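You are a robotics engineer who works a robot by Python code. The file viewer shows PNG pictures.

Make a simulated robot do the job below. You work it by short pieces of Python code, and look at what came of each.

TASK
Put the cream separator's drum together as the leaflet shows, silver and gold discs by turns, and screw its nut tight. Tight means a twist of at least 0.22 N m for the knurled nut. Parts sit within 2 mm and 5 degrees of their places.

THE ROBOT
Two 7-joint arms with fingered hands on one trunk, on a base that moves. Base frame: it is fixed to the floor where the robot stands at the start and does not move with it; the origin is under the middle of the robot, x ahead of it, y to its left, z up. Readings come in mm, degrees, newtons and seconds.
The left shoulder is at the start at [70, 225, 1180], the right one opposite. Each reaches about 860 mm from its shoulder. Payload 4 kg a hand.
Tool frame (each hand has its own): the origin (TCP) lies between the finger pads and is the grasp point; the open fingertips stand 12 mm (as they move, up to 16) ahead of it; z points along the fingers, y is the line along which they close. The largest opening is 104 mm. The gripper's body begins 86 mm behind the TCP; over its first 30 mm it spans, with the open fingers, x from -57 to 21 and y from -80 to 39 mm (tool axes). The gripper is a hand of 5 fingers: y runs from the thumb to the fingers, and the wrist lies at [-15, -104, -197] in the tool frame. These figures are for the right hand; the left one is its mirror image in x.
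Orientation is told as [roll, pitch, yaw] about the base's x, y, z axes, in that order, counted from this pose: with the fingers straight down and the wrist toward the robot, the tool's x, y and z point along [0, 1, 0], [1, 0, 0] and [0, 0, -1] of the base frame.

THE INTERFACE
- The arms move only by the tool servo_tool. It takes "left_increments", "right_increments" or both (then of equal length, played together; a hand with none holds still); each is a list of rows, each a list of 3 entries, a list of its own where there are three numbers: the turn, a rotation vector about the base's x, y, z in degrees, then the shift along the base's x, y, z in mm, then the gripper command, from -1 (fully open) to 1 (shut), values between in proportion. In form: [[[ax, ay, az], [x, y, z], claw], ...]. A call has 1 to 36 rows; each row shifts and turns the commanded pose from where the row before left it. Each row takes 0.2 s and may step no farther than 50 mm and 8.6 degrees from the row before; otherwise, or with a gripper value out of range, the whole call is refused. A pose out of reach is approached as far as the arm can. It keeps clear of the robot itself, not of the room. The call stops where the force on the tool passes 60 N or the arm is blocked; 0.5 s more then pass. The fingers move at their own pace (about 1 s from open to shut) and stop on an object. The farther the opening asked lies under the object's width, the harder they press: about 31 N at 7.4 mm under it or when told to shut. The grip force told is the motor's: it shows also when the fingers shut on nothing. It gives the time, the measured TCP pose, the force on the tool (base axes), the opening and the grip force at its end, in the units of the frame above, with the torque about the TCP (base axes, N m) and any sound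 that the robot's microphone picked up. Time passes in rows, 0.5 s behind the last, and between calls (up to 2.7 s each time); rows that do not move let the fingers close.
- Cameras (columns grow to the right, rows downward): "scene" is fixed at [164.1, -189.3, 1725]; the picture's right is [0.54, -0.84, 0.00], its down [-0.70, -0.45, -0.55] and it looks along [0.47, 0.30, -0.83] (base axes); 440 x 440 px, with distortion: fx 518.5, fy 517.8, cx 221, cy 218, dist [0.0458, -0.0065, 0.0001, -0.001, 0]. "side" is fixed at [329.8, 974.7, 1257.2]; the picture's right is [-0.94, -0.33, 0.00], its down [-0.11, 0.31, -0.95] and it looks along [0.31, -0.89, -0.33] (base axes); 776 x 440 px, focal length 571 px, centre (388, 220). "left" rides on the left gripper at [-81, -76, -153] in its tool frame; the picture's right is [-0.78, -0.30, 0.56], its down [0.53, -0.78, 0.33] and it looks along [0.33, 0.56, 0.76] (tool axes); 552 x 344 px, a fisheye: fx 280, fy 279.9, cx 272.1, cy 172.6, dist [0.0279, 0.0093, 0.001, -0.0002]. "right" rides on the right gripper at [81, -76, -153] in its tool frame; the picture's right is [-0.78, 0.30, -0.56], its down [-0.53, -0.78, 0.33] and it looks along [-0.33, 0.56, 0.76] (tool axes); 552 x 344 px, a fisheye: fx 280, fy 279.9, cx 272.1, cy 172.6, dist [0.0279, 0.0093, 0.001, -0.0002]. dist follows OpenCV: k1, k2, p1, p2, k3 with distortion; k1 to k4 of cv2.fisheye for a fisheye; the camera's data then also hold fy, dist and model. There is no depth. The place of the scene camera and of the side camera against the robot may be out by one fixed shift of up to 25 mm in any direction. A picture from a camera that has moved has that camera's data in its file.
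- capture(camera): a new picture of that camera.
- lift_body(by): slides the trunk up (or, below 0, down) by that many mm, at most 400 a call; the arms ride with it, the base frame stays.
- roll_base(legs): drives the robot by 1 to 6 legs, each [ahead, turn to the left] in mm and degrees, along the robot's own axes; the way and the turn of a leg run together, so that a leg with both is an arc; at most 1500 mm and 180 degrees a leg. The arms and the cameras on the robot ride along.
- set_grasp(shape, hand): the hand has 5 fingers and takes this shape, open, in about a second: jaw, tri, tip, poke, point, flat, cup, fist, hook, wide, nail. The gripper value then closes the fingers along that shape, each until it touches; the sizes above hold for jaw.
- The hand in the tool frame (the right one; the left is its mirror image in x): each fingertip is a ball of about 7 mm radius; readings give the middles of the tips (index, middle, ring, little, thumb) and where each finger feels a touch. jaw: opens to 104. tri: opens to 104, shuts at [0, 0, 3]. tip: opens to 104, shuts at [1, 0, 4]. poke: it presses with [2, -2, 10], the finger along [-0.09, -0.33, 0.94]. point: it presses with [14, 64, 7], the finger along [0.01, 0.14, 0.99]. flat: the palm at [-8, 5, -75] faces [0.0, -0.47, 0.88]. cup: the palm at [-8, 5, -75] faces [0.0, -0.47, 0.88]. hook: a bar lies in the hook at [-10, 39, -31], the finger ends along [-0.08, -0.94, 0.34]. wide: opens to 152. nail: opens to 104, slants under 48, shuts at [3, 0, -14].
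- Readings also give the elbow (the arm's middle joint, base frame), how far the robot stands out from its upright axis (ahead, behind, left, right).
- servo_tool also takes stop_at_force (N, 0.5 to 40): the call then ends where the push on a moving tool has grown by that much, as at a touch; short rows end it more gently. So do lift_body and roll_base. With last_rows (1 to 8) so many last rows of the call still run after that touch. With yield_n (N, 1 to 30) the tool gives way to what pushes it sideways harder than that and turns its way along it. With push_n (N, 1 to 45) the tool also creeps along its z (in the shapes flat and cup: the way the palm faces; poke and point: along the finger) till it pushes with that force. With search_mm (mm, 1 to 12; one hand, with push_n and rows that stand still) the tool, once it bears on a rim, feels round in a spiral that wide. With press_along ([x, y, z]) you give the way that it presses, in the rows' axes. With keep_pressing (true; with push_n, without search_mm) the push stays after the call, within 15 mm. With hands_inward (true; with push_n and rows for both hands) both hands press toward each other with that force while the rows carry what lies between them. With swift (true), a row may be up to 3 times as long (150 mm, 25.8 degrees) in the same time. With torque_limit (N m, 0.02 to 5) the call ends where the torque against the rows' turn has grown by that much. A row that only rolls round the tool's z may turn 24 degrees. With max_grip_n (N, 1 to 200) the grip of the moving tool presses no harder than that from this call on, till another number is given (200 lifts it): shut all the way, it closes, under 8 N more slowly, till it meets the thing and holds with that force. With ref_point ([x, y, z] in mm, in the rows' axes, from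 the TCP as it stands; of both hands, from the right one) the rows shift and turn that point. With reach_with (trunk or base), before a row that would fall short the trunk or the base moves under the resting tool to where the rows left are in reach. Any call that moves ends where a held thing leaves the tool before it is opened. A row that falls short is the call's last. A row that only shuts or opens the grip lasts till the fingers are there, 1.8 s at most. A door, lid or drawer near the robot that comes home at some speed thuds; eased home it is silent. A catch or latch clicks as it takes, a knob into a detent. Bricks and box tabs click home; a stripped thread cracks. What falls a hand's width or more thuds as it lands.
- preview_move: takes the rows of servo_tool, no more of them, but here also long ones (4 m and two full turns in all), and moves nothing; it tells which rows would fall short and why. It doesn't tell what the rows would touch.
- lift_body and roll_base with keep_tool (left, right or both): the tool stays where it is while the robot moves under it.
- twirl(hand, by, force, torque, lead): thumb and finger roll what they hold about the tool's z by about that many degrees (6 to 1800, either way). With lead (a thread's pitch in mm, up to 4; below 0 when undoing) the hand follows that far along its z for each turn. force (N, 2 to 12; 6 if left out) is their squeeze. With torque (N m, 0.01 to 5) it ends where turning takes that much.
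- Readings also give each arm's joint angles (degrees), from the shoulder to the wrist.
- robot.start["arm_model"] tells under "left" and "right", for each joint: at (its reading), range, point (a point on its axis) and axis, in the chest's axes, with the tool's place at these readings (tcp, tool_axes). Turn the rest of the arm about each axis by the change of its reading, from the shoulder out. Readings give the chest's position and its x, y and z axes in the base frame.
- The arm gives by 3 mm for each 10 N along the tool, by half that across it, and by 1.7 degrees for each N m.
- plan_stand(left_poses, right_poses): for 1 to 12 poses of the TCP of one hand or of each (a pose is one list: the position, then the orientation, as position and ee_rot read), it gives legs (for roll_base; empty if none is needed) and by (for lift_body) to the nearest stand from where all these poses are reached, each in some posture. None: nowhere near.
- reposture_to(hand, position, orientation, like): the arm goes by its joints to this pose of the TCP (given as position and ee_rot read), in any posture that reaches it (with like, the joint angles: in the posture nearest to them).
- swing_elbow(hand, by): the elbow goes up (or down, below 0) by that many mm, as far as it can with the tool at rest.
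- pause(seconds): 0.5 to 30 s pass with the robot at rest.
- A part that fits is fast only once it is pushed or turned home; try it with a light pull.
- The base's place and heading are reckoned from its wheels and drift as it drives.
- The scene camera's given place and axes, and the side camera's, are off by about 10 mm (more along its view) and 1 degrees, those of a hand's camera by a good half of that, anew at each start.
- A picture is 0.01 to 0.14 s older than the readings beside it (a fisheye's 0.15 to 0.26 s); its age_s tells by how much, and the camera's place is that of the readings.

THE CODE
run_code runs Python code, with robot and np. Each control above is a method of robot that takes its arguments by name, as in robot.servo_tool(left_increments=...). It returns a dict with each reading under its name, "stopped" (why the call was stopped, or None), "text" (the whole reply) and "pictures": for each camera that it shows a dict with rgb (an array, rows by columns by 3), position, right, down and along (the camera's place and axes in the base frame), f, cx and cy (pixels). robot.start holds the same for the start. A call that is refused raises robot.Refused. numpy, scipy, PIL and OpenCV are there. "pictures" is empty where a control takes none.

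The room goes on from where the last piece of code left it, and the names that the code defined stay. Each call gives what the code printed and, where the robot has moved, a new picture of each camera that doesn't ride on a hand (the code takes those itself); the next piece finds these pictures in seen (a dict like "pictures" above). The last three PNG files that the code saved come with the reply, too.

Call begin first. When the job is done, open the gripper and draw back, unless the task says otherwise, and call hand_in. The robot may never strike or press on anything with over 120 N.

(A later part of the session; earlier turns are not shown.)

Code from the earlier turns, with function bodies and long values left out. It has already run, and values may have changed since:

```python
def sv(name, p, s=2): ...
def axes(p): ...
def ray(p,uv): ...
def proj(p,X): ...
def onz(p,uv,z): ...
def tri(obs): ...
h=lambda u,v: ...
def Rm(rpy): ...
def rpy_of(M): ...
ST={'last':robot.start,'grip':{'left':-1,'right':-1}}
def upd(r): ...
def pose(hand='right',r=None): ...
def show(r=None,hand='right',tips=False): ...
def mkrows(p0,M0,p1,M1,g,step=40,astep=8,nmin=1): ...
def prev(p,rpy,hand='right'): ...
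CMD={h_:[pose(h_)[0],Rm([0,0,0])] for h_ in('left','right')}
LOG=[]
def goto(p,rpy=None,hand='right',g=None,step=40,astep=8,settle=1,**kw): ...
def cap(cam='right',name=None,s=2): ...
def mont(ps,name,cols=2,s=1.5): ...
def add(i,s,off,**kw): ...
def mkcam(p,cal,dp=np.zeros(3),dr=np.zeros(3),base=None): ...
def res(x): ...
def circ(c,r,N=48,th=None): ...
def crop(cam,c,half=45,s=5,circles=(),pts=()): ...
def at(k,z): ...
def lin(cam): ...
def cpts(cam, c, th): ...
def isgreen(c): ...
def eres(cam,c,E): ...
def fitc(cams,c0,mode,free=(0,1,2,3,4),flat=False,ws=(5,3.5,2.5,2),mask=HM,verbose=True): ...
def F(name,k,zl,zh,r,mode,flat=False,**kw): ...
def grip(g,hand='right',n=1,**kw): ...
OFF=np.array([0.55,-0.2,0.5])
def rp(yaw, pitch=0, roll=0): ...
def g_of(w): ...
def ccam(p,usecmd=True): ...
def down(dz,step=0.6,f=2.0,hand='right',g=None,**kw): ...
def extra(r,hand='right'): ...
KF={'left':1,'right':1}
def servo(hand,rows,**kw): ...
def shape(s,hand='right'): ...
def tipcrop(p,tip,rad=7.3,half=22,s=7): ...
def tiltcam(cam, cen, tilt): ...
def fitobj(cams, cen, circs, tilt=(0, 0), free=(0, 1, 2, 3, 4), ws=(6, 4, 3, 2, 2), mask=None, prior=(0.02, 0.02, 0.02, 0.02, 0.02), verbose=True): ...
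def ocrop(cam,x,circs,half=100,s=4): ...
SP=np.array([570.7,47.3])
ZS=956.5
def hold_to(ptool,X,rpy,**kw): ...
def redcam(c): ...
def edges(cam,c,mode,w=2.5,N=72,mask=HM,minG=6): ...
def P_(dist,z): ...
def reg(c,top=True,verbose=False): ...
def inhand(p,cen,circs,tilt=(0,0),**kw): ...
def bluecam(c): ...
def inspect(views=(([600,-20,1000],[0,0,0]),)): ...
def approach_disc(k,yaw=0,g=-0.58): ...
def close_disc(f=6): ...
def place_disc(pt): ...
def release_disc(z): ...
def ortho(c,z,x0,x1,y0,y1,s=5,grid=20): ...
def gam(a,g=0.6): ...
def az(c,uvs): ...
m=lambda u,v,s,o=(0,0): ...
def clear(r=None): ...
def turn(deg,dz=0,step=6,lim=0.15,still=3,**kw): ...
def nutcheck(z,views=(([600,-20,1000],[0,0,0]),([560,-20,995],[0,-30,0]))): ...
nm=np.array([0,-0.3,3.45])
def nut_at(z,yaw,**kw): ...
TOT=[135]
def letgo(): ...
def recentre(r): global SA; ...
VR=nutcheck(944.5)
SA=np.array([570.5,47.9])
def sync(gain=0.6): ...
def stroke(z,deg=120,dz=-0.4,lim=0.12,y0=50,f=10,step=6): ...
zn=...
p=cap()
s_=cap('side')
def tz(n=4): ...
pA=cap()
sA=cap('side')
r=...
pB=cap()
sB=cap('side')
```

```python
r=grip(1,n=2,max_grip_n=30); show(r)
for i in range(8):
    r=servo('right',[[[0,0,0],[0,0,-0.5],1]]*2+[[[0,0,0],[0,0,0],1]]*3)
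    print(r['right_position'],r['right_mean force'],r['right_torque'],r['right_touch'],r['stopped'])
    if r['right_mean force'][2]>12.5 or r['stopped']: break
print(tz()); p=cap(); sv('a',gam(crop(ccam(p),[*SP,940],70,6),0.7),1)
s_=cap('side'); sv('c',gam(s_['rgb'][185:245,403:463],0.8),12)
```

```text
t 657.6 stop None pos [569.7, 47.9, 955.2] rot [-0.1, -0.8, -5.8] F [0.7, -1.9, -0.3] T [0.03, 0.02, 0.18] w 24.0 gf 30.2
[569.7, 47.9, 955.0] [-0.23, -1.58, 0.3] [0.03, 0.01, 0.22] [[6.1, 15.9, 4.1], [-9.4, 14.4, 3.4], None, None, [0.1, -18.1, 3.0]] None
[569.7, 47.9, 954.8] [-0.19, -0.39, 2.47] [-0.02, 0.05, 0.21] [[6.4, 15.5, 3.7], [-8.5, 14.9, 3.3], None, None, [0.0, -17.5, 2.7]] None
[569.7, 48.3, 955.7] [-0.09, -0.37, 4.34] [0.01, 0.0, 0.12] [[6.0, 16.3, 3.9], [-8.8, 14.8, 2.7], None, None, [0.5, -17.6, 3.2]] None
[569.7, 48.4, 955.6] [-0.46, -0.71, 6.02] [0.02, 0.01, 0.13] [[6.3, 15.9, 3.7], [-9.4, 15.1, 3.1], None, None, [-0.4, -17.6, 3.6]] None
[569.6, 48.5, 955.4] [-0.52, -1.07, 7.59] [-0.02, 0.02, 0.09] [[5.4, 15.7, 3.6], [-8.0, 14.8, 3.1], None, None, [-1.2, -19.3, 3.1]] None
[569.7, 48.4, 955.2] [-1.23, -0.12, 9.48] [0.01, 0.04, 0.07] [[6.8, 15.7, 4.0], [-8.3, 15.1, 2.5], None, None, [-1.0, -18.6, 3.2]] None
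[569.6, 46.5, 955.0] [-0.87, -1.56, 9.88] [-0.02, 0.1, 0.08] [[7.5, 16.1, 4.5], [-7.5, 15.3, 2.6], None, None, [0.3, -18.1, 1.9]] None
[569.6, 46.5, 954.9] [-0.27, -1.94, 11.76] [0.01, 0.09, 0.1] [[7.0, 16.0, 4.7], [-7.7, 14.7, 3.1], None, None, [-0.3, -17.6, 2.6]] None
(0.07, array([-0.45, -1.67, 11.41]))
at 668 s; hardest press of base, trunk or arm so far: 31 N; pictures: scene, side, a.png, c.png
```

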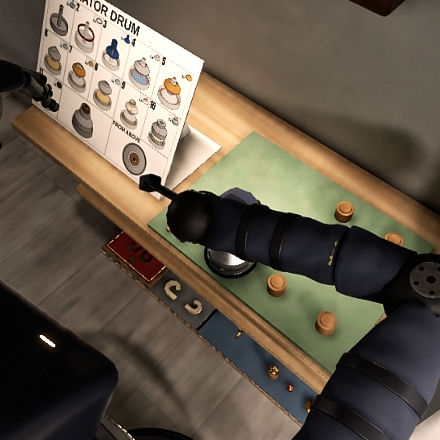

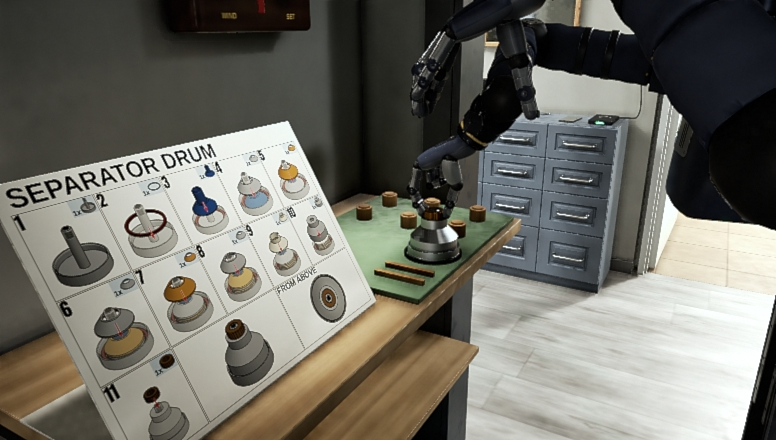

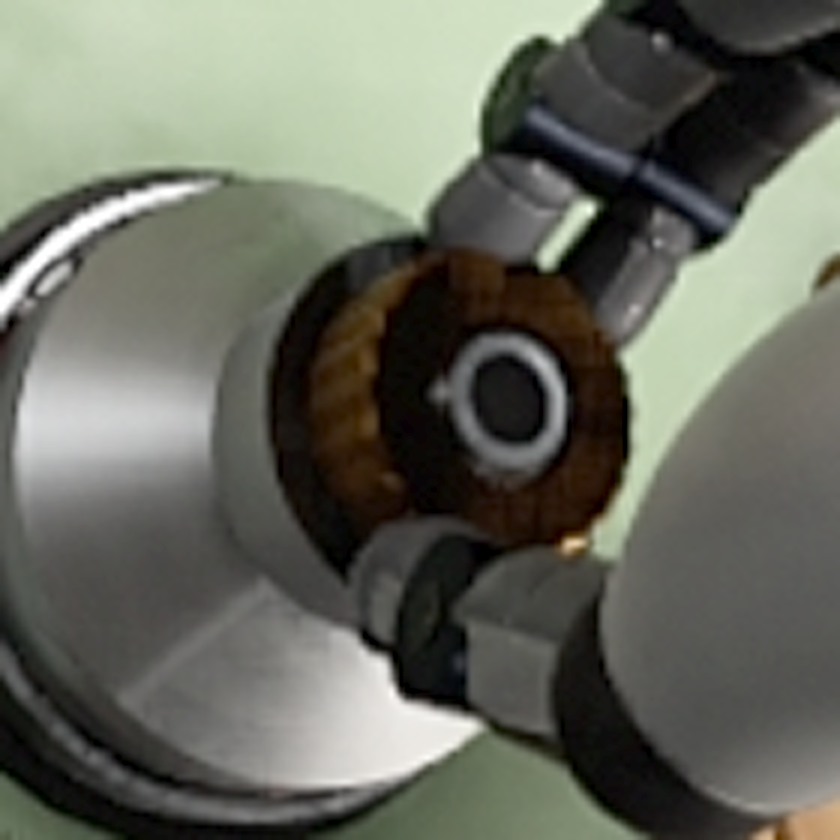

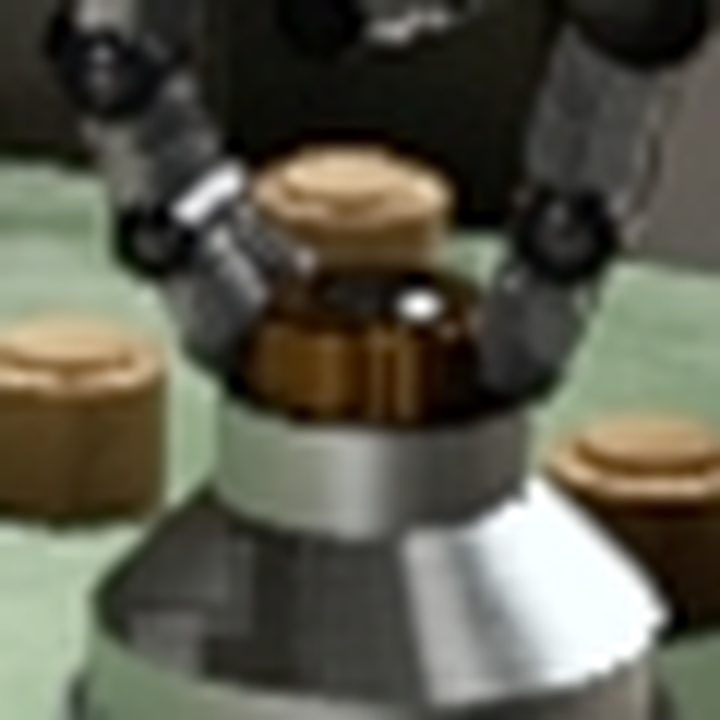

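```python
r=servo('right',[[[0,0,0],[0,0,-0.5],1]]*3)
for i in range(12):
    r=servo('right',[[[0,0,-0.75],[0,0,0],1]]*2+[[[0,0,0],[0,0,0],1]]); t0=r['right_torque'][2]
    t_,F_=tz(3); print(r['right_ee_rot'],r['right_position'][2],t0,t_,F_,r['right_touch'][0],r['right_touch'][4],r['stopped'],[l for l in r['text'].split('\n') if 'sound' in l.lower() or 'crack' in l])
    if t_>0.31 or r['stopped']: break
p=cap(); sv('a',gam(crop(ccam(p),[*SP,925],100,4),0.7),1)
s_=cap('side'); mont([gam(q['rgb'][185:275,390:480],0.8) for q in (sB,s_)],'c',2,8)
```

```text
[0.5, -1.4, -7.3] 954.6 0.12 0.113 [-0.8  -1.47 13.44] [7.1, 16.1, 3.4] [-0.7, -17.8, 2.7] None []
[0.5, -1.0, -8.6] 954.2 0.17 0.203 [-0.32 -1.52 15.27] [7.3, 16.1, 3.4] [-0.7, -17.3, 3.4] None []
[0.7, -1.1, -10.0] 954.2 0.23 0.273 [-0.59 -2.01 14.04] [6.7, 15.7, 4.3] [-1.2, -18.0, 2.9] None []
[0.2, -0.9, -11.7] 954.1 0.29 0.24 [-0.54 -1.69 14.07] [6.5, 16.7, 3.2] [1.3, -18.4, 2.5] None []
[0.5, -1.2, -13.3] 954.0 0.19 0.203 [-0.67 -1.4  15.37] [6.6, 16.3, 3.9] [0.4, -18.7, 2.0] None []
[0.3, -1.2, -14.4] 954.1 0.2 0.213 [-0.08 -1.29 14.  ] [6.4, 16.3, 3.8] [-1.2, -17.2, 3.0] None []
[0.4, -1.0, -16.1] 953.6 0.28 0.263 [-0.63 -0.12 13.76] [5.5, 16.1, 4.4] [-1.0, -18.0, 2.7] None []
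[0.2, -1.1, -17.5] 953.5 0.31 0.293 [-0.53 -1.49 13.86] [6.3, 15.3, 3.9] [-1.1, -18.1, 2.9] None []
[0.1, -1.2, -18.8] 953.5 0.31 0.31 [-0.26 -1.46 13.65] [6.7, 16.9, 4.0] [-1.8, -18.1, 2.5] None []
[0.4, -1.0, -20.3] 953.5 0.29 0.313 [ 0.12 -1.84 13.75] [6.0, 16.1, 3.7] [0.0, -18.4, 3.3] None []
at 692 s; hardest press of base, trunk or arm so far: 31 N; pictures: scene, side, a.png, c.png
```

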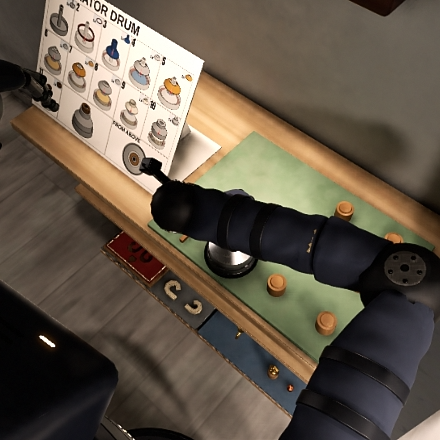

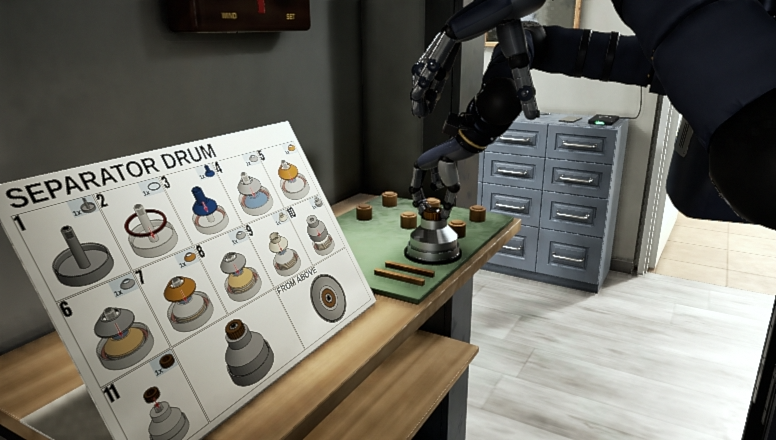

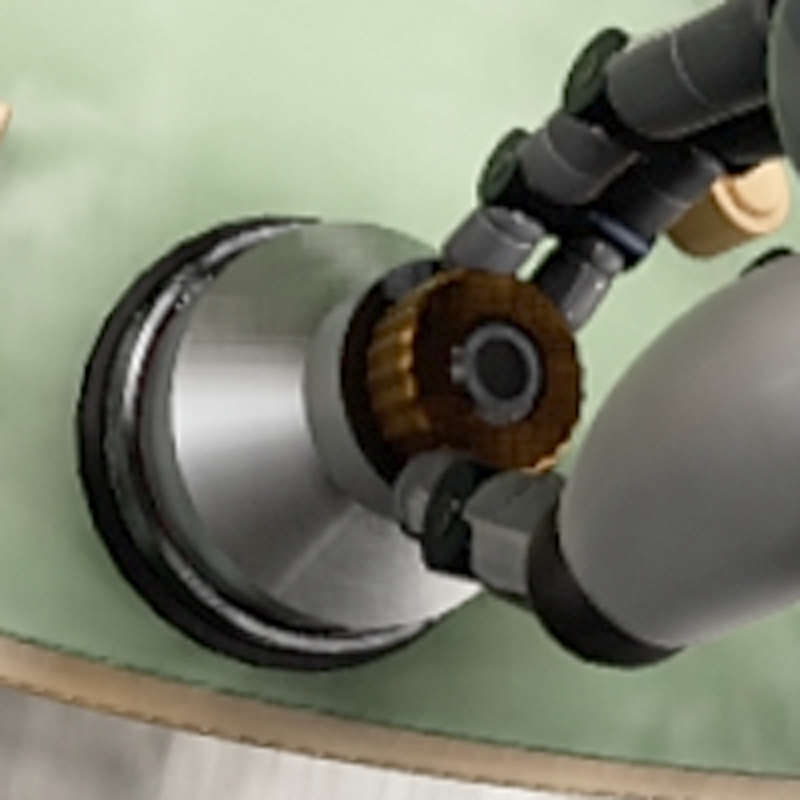

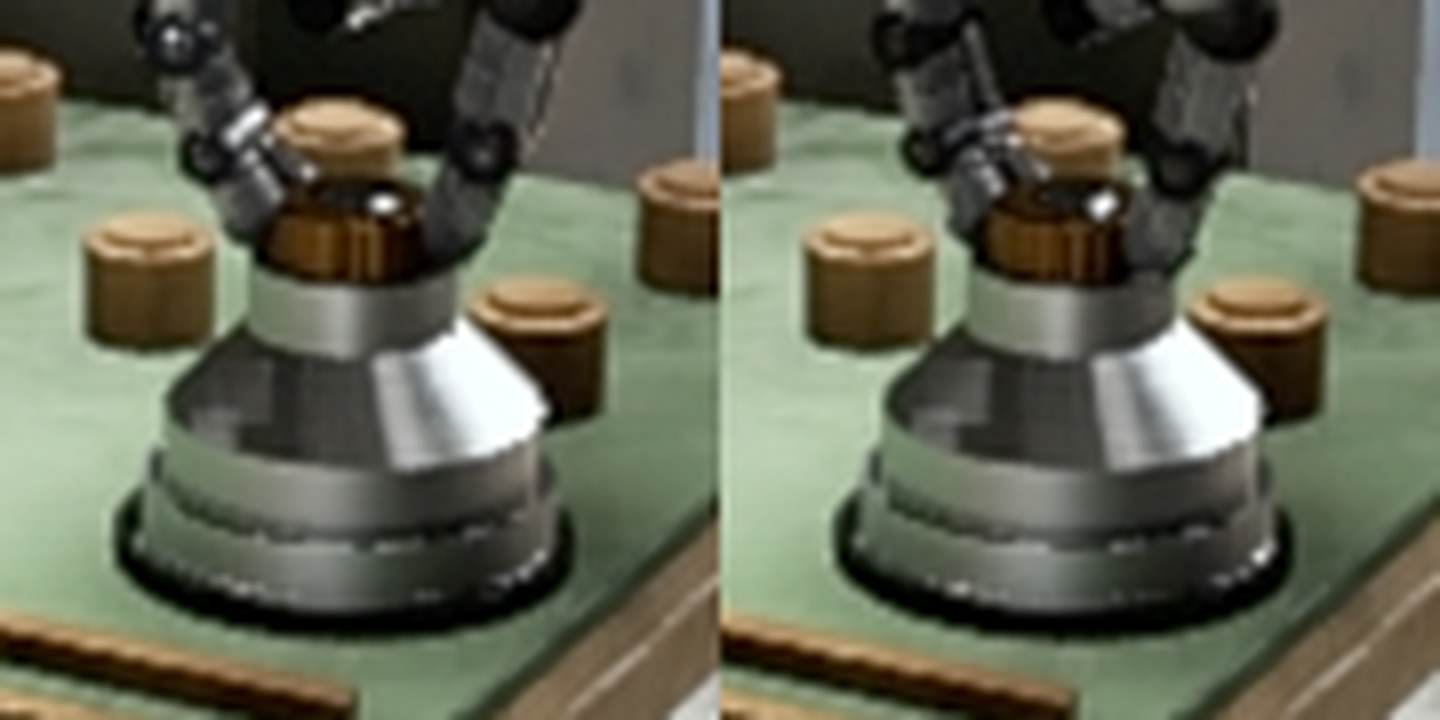

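```python
print(ST['last']['right_touch'],ST['last']['right_fingertips'])
r=servo('right',[[[0,0,1.0],[0,0,0],1]]*3+[[[0,0,0],[0,0,0],1]]); print(r['right_ee_rot'],tz(2))
r=servo('right',[[[0,0,0],[0,0,1.0],1]]*7+[[[0,0,0],[0,0,0],1]]*2); print(r['right_position'],tz(2))
r=grip(0.08,n=3); show(r)
CMD['right']=[pose()[0]-OFF,pose()[1]]; KF['right']=np.ones(3)
r=nut_at(975,-10,step=8); r=goto([590,10,995],[0,0,0],astep=8); VR=nutcheck(943.3)
for q in VR: fitc([q],[*SP,ZS,ZS,5.3],'darkin',free=(0,1),mask=None,ws=(3,2))
sv('b',gam(crop(VR[0],[*SP,915],70,7),0.8),1)
```

```text
[[5.7, 15.7, 3.1], [-8.2, 15.6, 2.8], None, None, [0.0, -19.0, 3.1]] [[6.7, 19.8, 3.4], [-9.0, 19.9, 3.0], [-24.8, -3.7, -64.7], [-36.5, -5.9, -69.3], [-0.6, -21.9, 3.3]]
[0.2, -1.1, -17.5] (0.245, array([-0.44, -2.33, 13.75]))
[569.6, 47.5, 955.1] (0.14, array([-0.69, -1.38,  3.11]))
t 698.1 stop None pos [568.5, 47.8, 953.9] rot [0.0, -0.9, -17.9] F [-0.8, -0.8, -1.2] T [-0.03, 0.0, -0.03] w 48.0 gf 0.1
[569.68  47.25 884.97  -0.01  -0.04] n [88, 120, 101, 98] mad 0.29
[569.76  47.91 943.87  -0.29   1.59] n [111, 86, 109, 50] mad 0.31
[569.95  48.22 956.5  956.5    5.3 ] n 74 views 1 mad 0.17
[570.22  47.93 956.5  956.5    5.3 ] n 74 views 1 mad 0.09
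at 704 s; hardest press of base, trunk or arm so far: 31 N; pictures: scene, side, a.png, c.png, b.png
```

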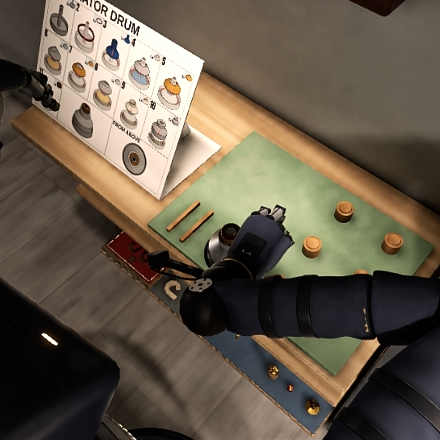

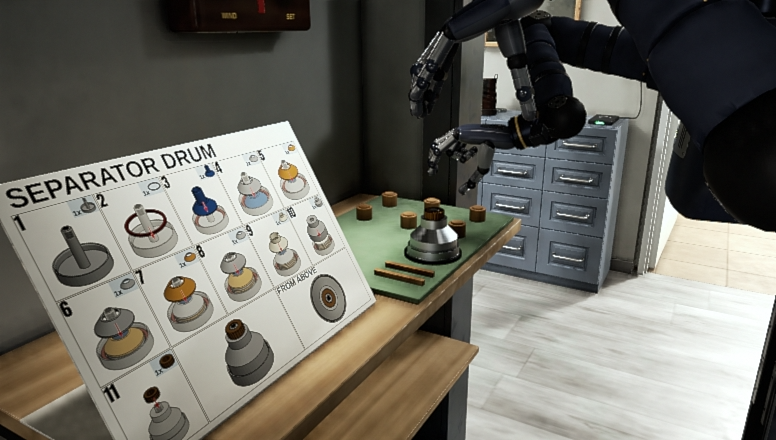

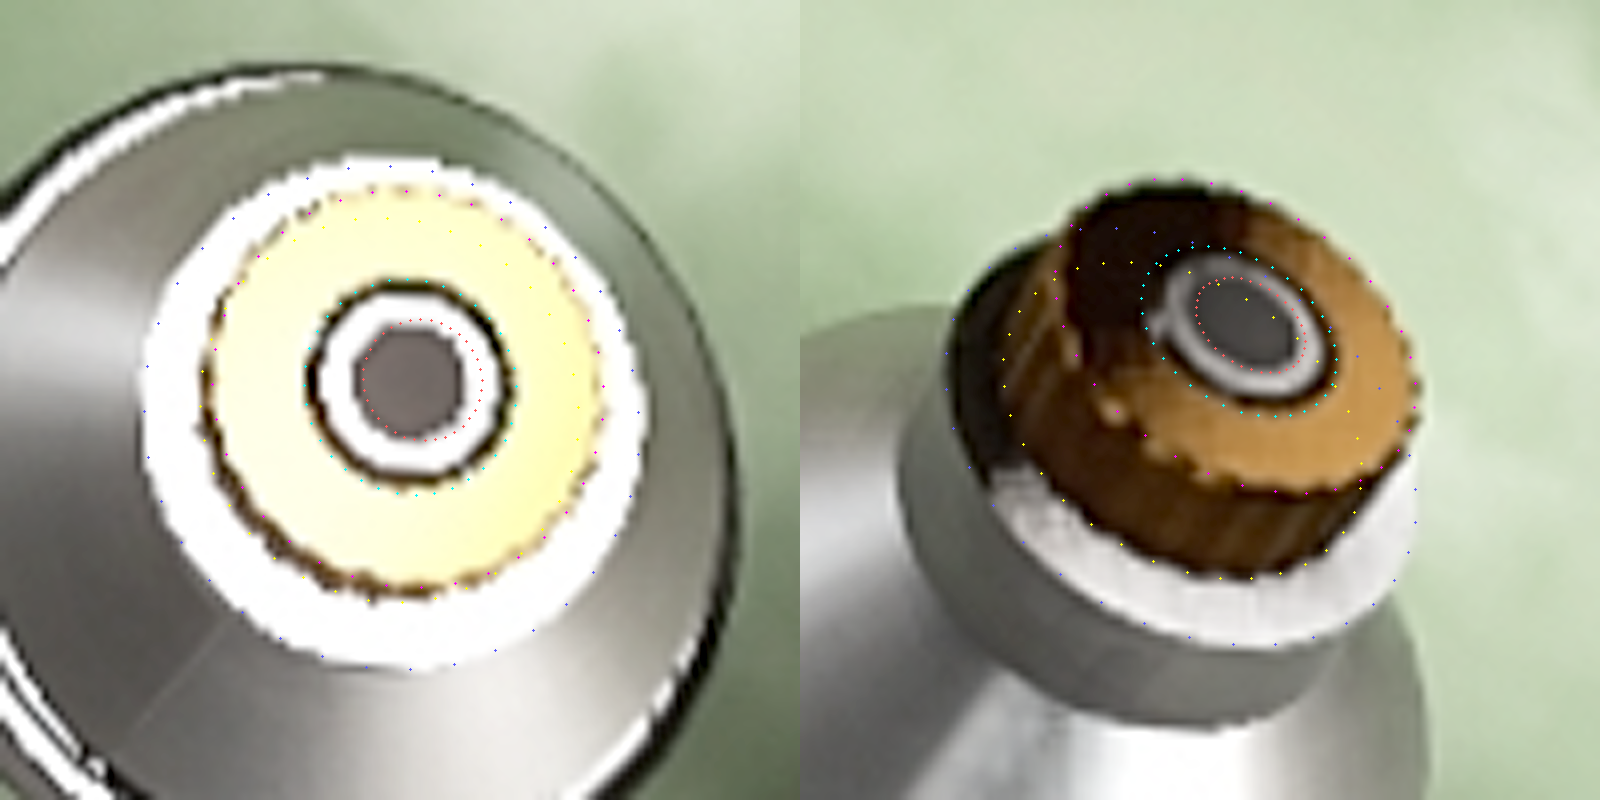

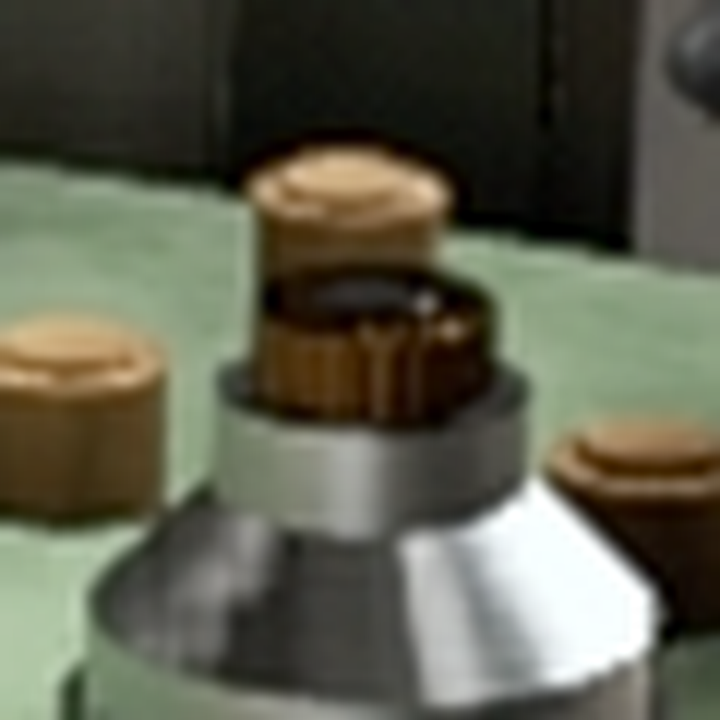

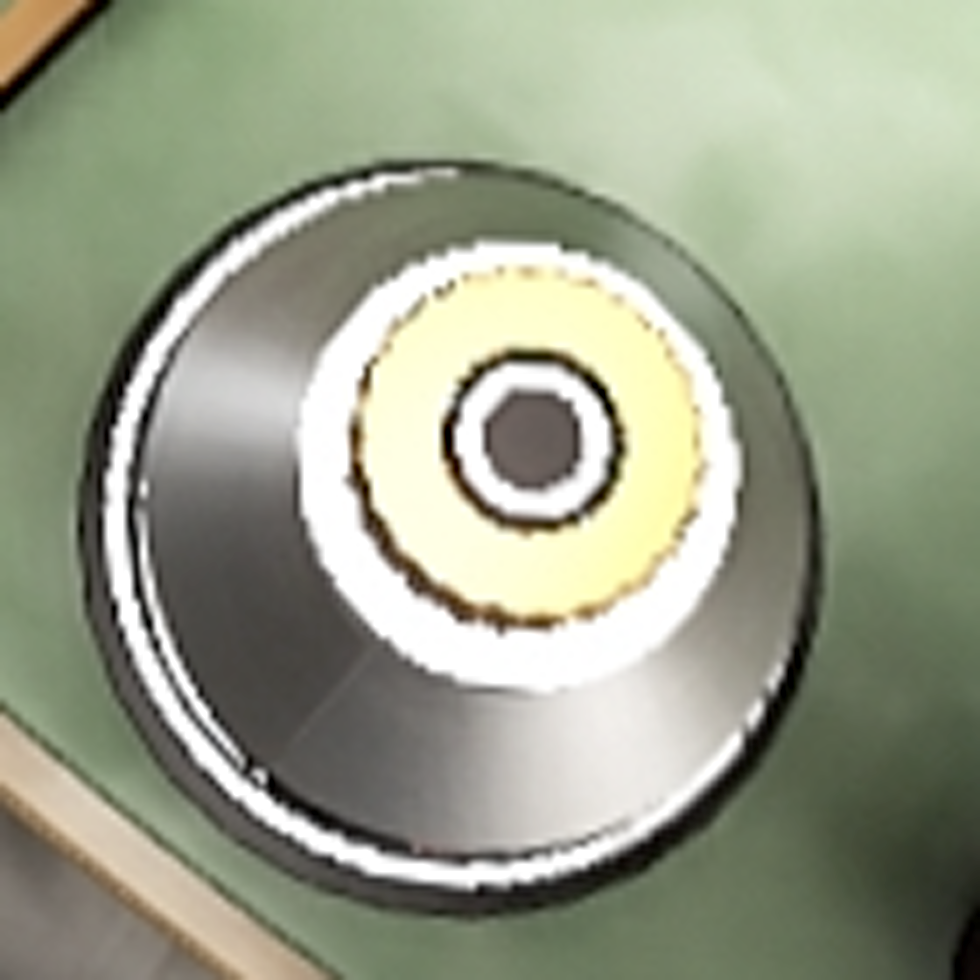

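```python
import inspect
print(CMD, SA, nm if 'nm' in globals() else None)
print(pose())
```

```text
{'left': [array([ 449.6,  329.4, 1171.1]), array([[ 0.,  1.,  0.],
       [ 1.,  0.,  0.],
       [ 0.,  0., -1.]])], 'right': [array([560.21, -19.92, 994.94]), array([[-0.  ,  0.87,  0.5 ],
       [ 1.  ,  0.  ,  0.  ],
       [ 0.  ,  0.5 , -0.87]])]} [570.5  47.9] [ 0.   -0.3   3.45]
(array([561.6, -19.8, 995.2]), array([[-0.  ,  0.87,  0.5 ],
       [ 1.  ,  0.  ,  0.  ],
       [ 0.  ,  0.5 , -0.87]]))
at 704 s; hardest press of base, trunk or arm so far: 31 N; pictures: none, as the robot has not moved
```

```python
SA=np.array([569.6,47.9])
r=goto([570,20,995],[0,-0.6,20],g=0.08); show(r)
r=nut_at(970,30); show(r)
r=nut_at(944,30); show(r); sync(); r=nut_at(944,30); show(r,tips=True)
print('free',tz(3))
r=grip(1,n=3,max_grip_n=30); show(r,tips=True)
print('gripped',tz(3))
c=cap('right'); sv('a',c['rgb'],2)
```

```text
t 705.4 stop None pos [570.9, 19.8, 995.2] rot [0.4, -0.6, 20.0] F [-0.7, -0.6, 0.3] T [-0.02, -0.01, 0.0] w 48.0 gf 0.2
t 706.4 stop None pos [569.7, 48.8, 983.1] rot [0.1, -0.4, 30.1] F [1.2, 0.2, 0.0] T [-0.01, 0.02, -0.04] w 48.0 gf 0.1
t 707.2 stop None pos [568.9, 49.4, 955.9] rot [0.1, -0.4, 30.0] F [0.8, 0.0, 0.8] T [-0.03, 0.01, 0.0] w 48.0 gf 0.1
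t 707.8 stop None pos [570.9, 48.1, 955.9] rot [0.1, -0.4, 30.0] F [-0.1, 0.2, -0.1] T [0.01, 0.0, 0.02] w 48.0 gf 0.2
   right_fingertips [[8.5, 31.7, 3.6], [-8.9, 30.8, 3.6], [-25.7, -6.9, -54.4], [-37.2, -8.0, -61.8], [-0.3, -32.5, 3.1]]
   right_joint angles [102.8, 18.9, -108.4, 109.0, -120.4, 56.5, -106.1]
   right_elbow [452.0, -315.1, 1245.9]
   right joints allow a turn about the tool's z of [330.0, -30.0]
free (0.007, array([-0.  , -0.01, -0.18]))
t 711.0 stop None pos [570.4, 47.1, 956.8] rot [0.1, -0.4, 30.0] F [-1.3, 0.3, 0.4] T [-0.01, 0.01, 0.01] w 26.4 gf 25.9
   right_mean force [-0.41, -0.04, -0.03]
   right_fingertips [[8.9, 18.5, 4.6], [-10.2, 18.7, 3.1], [-24.4, -6.7, -61.7], [-36.1, -8.6, -67.4], [0.8, -22.7, 3.6]]
   right_touch [[7.1, 14.4, 4.2], [-6.8, 15.9, 2.6], None, None, [-0.7, -18.0, 3.0]]
   right_joint angles [102.8, 18.9, -108.5, 109.0, -120.4, 56.5, -106.1]
   right_elbow [449.4, -312.8, 1245.4]
   right joints allow a turn about the tool's z of [330.0, -30.0]
gripped (-0.11, array([-2.36, -1.94,  0.04]))
at 713 s; hardest press of base, trunk or arm so far: 31 N; pictures: scene, side, a.png
```

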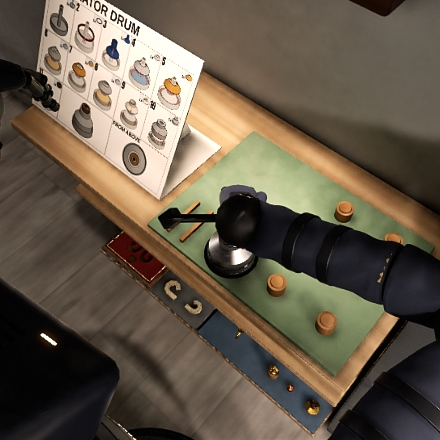

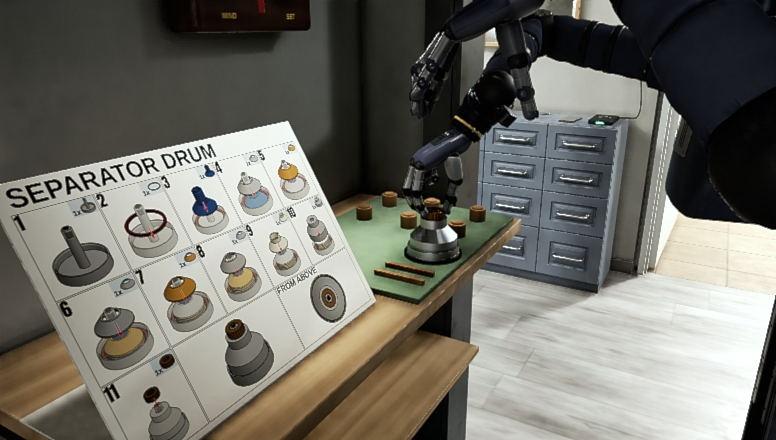

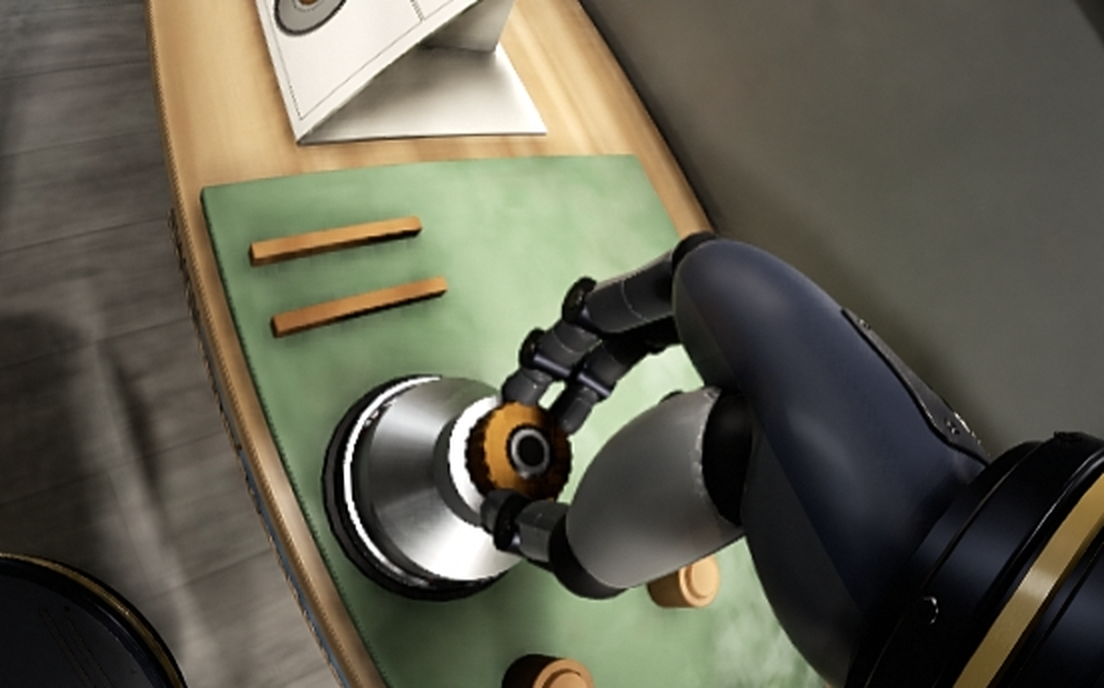

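```python
r=servo('right',[[[0,0,-1],[0,0,0],1.0]]*2); print(tz(2), r['right_ee_rot'])
for k in range(4):
    r=servo('right',[[[0,0,0],[0,0,-0.5],1.0]]*4+[[[0,0,0],[0,0,0],1.0]]*2)
    t_,F_=tz(1); print(k,r['right_position'],t_,F_,r['right_touch'])
    if F_[2]>13: break
```

```text
(-0.045, array([-0.59, -0.15,  0.12])) [-0.1, -0.2, 28.2]
0 [570.5, 46.8, 956.3] -0.06 [-0.73 -0.42  4.14] [[9.1, 14.7, 4.2], [-6.2, 15.8, 2.6], None, None, [-1.0, -17.9, 3.2]]
1 [570.1, 47.8, 955.5] 0.08 [-1.88 -1.27  6.23] [[7.8, 14.6, 4.5], [-7.3, 16.9, 3.5], None, None, [0.0, -17.9, 3.0]]
2 [569.9, 48.3, 955.3] 0.06 [-0.56 -1.21  9.75] [[6.8, 14.7, 3.6], [-7.0, 16.0, 2.4], None, None, [-0.6, -17.7, 3.4]]
3 [570.4, 48.4, 955.5] 0.01 [-0.78 -0.71 12.58] [[7.5, 15.2, 2.8], [-7.2, 16.1, 3.4], None, None, [-1.4, -18.4, 3.2]]
at 721 s; hardest press of base, trunk or arm so far: 31 N; pictures: scene, side
```

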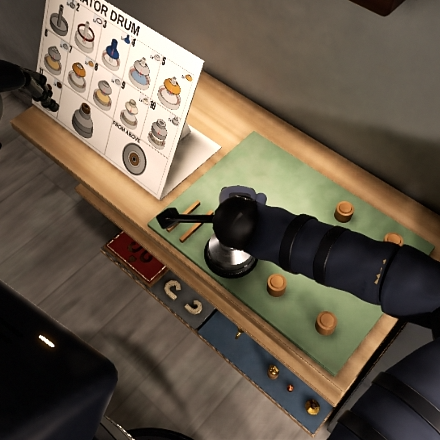

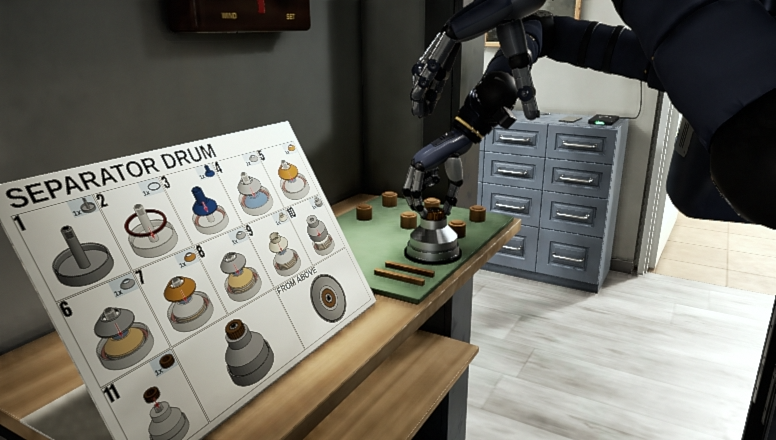

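```python
c0=cap('right')
r=servo('right',[[[0,0,0],[0,0,-0.5],1.0]]*2+[[[0,0,0],[0,0,0],1.0]]*1)
for k in range(12):
    r=servo('right',[[[0,0,-0.75],[0,0,0],1.0]]*2+[[[0,0,0],[0,0,0],1.0]]*1)
    t_,F_=tz(3)
    snd=[l for l in r['text'].split('\n') if 'sound' in l.lower() or 'hear' in l.lower()]
    print(k,r['right_ee_rot'],r['right_position'],t_,F_,r['right_gripper_width'],r['right_touch'][:2],r['right_touch'][4],snd,r['stopped'])
    if t_>0.36 or snd: break
c1=cap('right')
mont([gam(c0['rgb'][170:310,150:310],0.8),gam(c1['rgb'][170:310,150:310],0.8)],'a',2,4)
```

```text
0 [0.2, -1.1, 26.8] [570.4, 48.8, 955.2] 0.07 [-1.57 -0.73 12.9 ] 23.9 [[7.0, 15.0, 3.3], [-7.5, 16.3, 3.1]] [-1.7, -18.3, 2.8] [] None
1 [0.2, -0.9, 25.5] [569.9, 49.4, 954.6] 0.09 [-1.36 -0.43 12.8 ] 24.0 [[7.5, 14.6, 2.8], [-6.8, 15.6, 3.3]] [-1.9, -18.2, 3.4] [] None
2 [0.1, -0.8, 24.1] [569.8, 49.5, 954.4] 0.177 [-1.63 -0.84 14.16] 24.0 [[6.0, 15.2, 3.3], [-7.8, 16.2, 3.8]] [-1.7, -18.1, 2.6] [] None
3 [0.1, -0.8, 22.5] [569.5, 49.9, 954.3] 0.273 [-1.42  0.48 12.83] 24.3 [[6.9, 15.1, 2.4], [-7.4, 16.1, 3.3]] [-1.9, -18.4, 2.1] [] None
4 [0.1, -1.1, 21.2] [569.4, 50.0, 955.4] 0.313 [-1.6   0.4  12.83] 24.5 [[6.5, 15.0, 3.0], [-7.4, 16.3, 3.0]] [-1.3, -18.2, 1.8] [] None
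5 [0.1, -1.2, 19.8] [569.5, 50.1, 955.4] 0.317 [-1.22 -0.39 12.87] 24.5 [[6.6, 14.0, 2.8], [-7.8, 16.1, 3.4]] [-0.6, -18.0, 2.5] [] None
6 [-0.1, -1.2, 18.4] [569.6, 50.0, 955.3] 0.263 [-1.84  1.09 12.84] 24.5 [[5.6, 15.1, 3.1], [-8.2, 16.3, 2.7]] [-0.8, -17.8, 1.7] [] None
7 [0.0, -1.1, 16.7] [569.6, 50.6, 954.0] 0.31 [-1.59  0.91 12.97] 24.4 [[6.3, 14.6, 2.9], [-8.1, 16.2, 3.4]] [-2.1, -18.4, 2.4] [] None
8 [0.3, -1.1, 15.3] [569.7, 50.4, 953.8] 0.34 [-1.91  0.37 13.19] 24.7 [[5.6, 15.0, 3.3], [-7.8, 16.5, 3.3]] [-0.5, -17.6, 2.1] [] None
9 [0.1, -1.4, 14.0] [569.8, 50.3, 953.8] 0.357 [-1.78  1.18 13.12] 24.7 [[7.1, 15.5, 3.0], [-7.8, 15.8, 3.2]] [-1.2, -17.4, 1.4] [] None
10 [0.0, -1.3, 12.6] [570.0, 50.4, 953.7] 0.36 [-1.87  0.85 11.51] 24.4 [[6.5, 15.4, 3.1], [-7.8, 15.8, 3.0]] [-1.0, -17.5, 2.0] [] None
11 [0.3, -1.3, 10.7] [570.0, 50.4, 953.6] 0.357 [-0.32  1.88 13.  ] 24.4 [[5.6, 14.5, 3.3], [-8.2, 15.4, 2.6]] [-1.1, -18.4, 2.4] [] None
at 749 s; hardest press of base, trunk or arm so far: 31 N; pictures: scene, side, a.png
```

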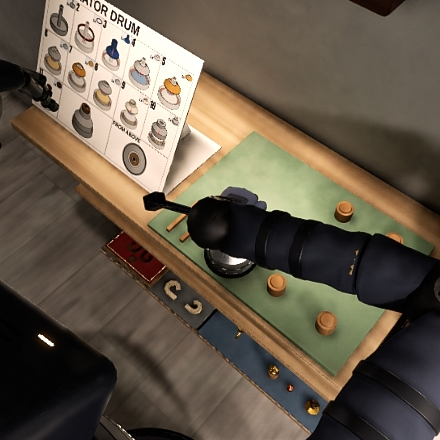

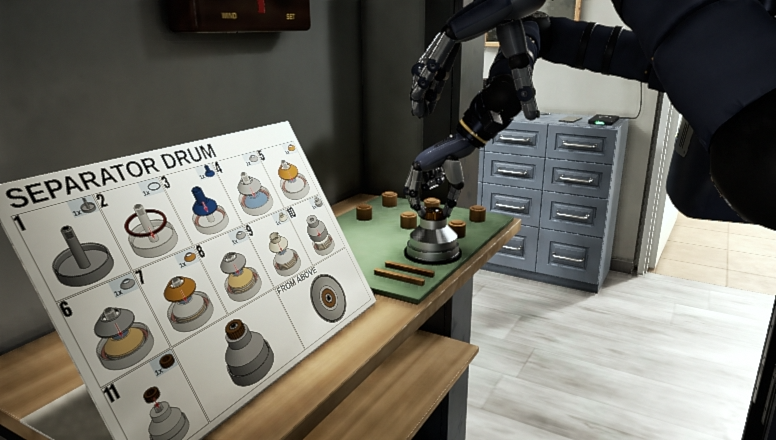

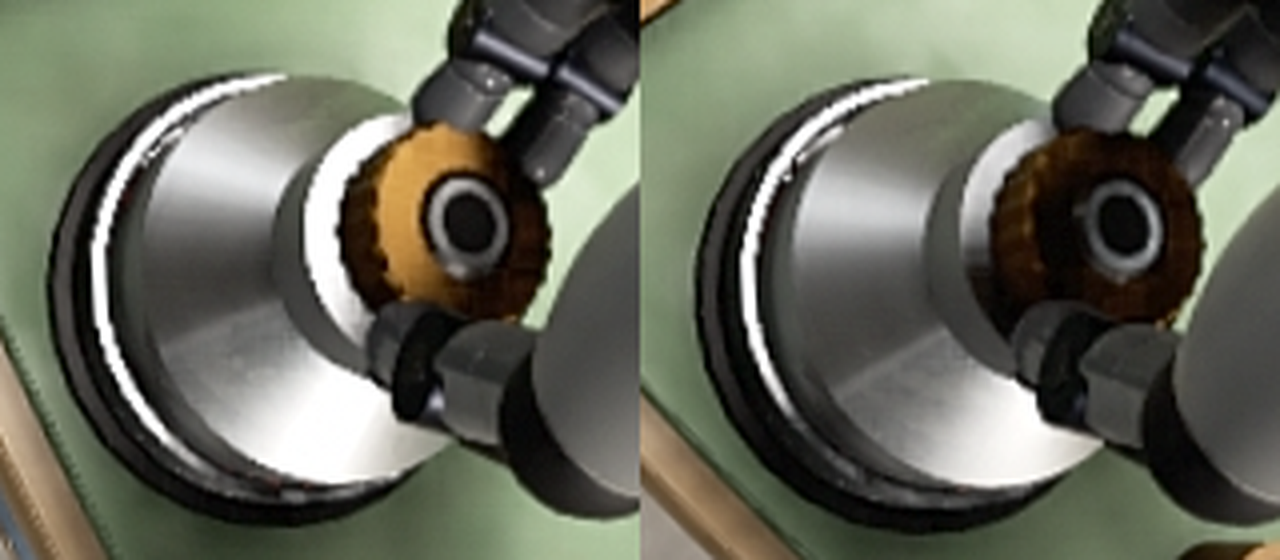

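```python
for k in range(6):
    r=servo('right',[[[0,0,0],[0,0,0.5],1.0]]*3+[[[0,0,0],[0,0,0],1.0]]*1)
    t_,F_=tz(3); print(k,r['right_ee_rot'],r['right_position'],t_,F_,r['right_gripper_width'])
    if F_[2]<1.5: break
print(tz(5))
```

```text
0 [0.2, -1.2, 10.7] [570.0, 50.3, 953.8] 0.343 [0.68 1.48 9.73] 24.4
1 [0.2, -1.1, 10.9] [570.0, 50.1, 954.0] 0.337 [0.06 2.35 8.08] 24.4
2 [0.1, -0.9, 10.6] [569.8, 48.8, 954.6] 0.217 [0.84 1.04 4.9 ] 24.6
3 [0.1, -0.9, 10.5] [571.2, 49.6, 954.1] 0.13 [0.93 2.09 3.14] 24.3
4 [0.1, -0.8, 10.2] [571.2, 49.7, 954.3] 0.123 [0.94 2.53 1.19] 24.2
(0.082, array([0.94, 2.34, 1.14]))
at 764 s; hardest press of base, trunk or arm so far: 31 N; pictures: scene, side
```

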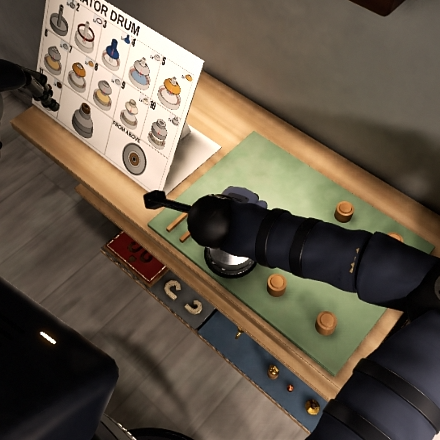

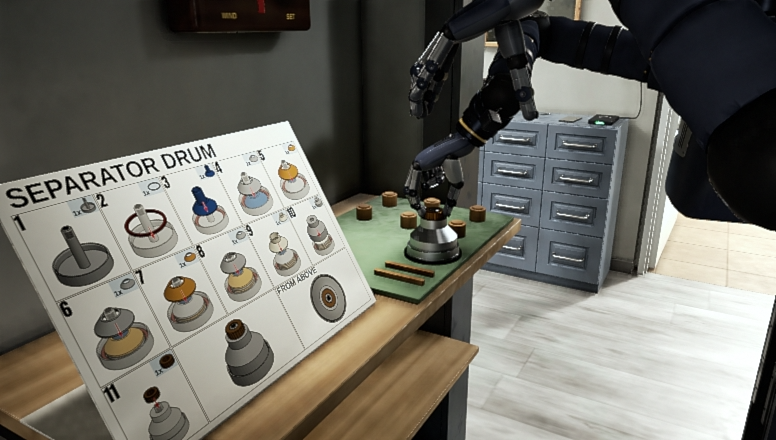

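```python
r=servo('right',[[[0,0,0.75],[0,0,0.3],1.0]]*2+[[[0,0,0],[0,0,0],1.0]]*1); print(tz(2))
r=grip(0.08,n=3); show(r,tips=True)
p,M=pose()
r=goto([CMD['right'][0][0],CMD['right'][0][1],997],None,step=10); show(r)
VR=nutcheck(943.5)
```

```text
(-0.03, array([-0.07,  1.52,  0.2 ]))
t 767.4 stop None pos [570.6, 47.1, 955.9] rot [0.2, -0.7, 11.1] F [-0.3, 0.8, -0.7] T [-0.02, -0.03, -0.01] w 48.0 gf 0.0
   right_mean force [-0.06, 0.35, -0.39]
   right_fingertips [[8.5, 30.7, 4.2], [-7.6, 31.1, 2.3], [-25.5, -7.6, -55.6], [-36.4, -7.4, -61.8], [-0.4, -31.7, 2.4]]
   right_joint angles [102.1, 13.9, -107.2, 108.7, -122.9, 70.9, -86.4]
   right_elbow [458.0, -284.6, 1241.2]
   right joints allow a turn about the tool's z of [310.0, -50.0]
t 768.8 stop None pos [569.9, 49.0, 998.5] rot [0.1, -0.7, 11.1] F [0.4, -0.1, 0.0] T [-0.01, -0.03, 0.0] w 48.0 gf 0.0
[570.62  46.57 884.45  -0.21  -0.61] n [87, 120, 103, 96] mad 0.32
[569.91  47.52 943.33  -0.02   1.82] n [112, 75, 106, 57] mad 0.28
at 771 s; hardest press of base, trunk or arm so far: 31 N; pictures: scene, side, a.png, c.png
```

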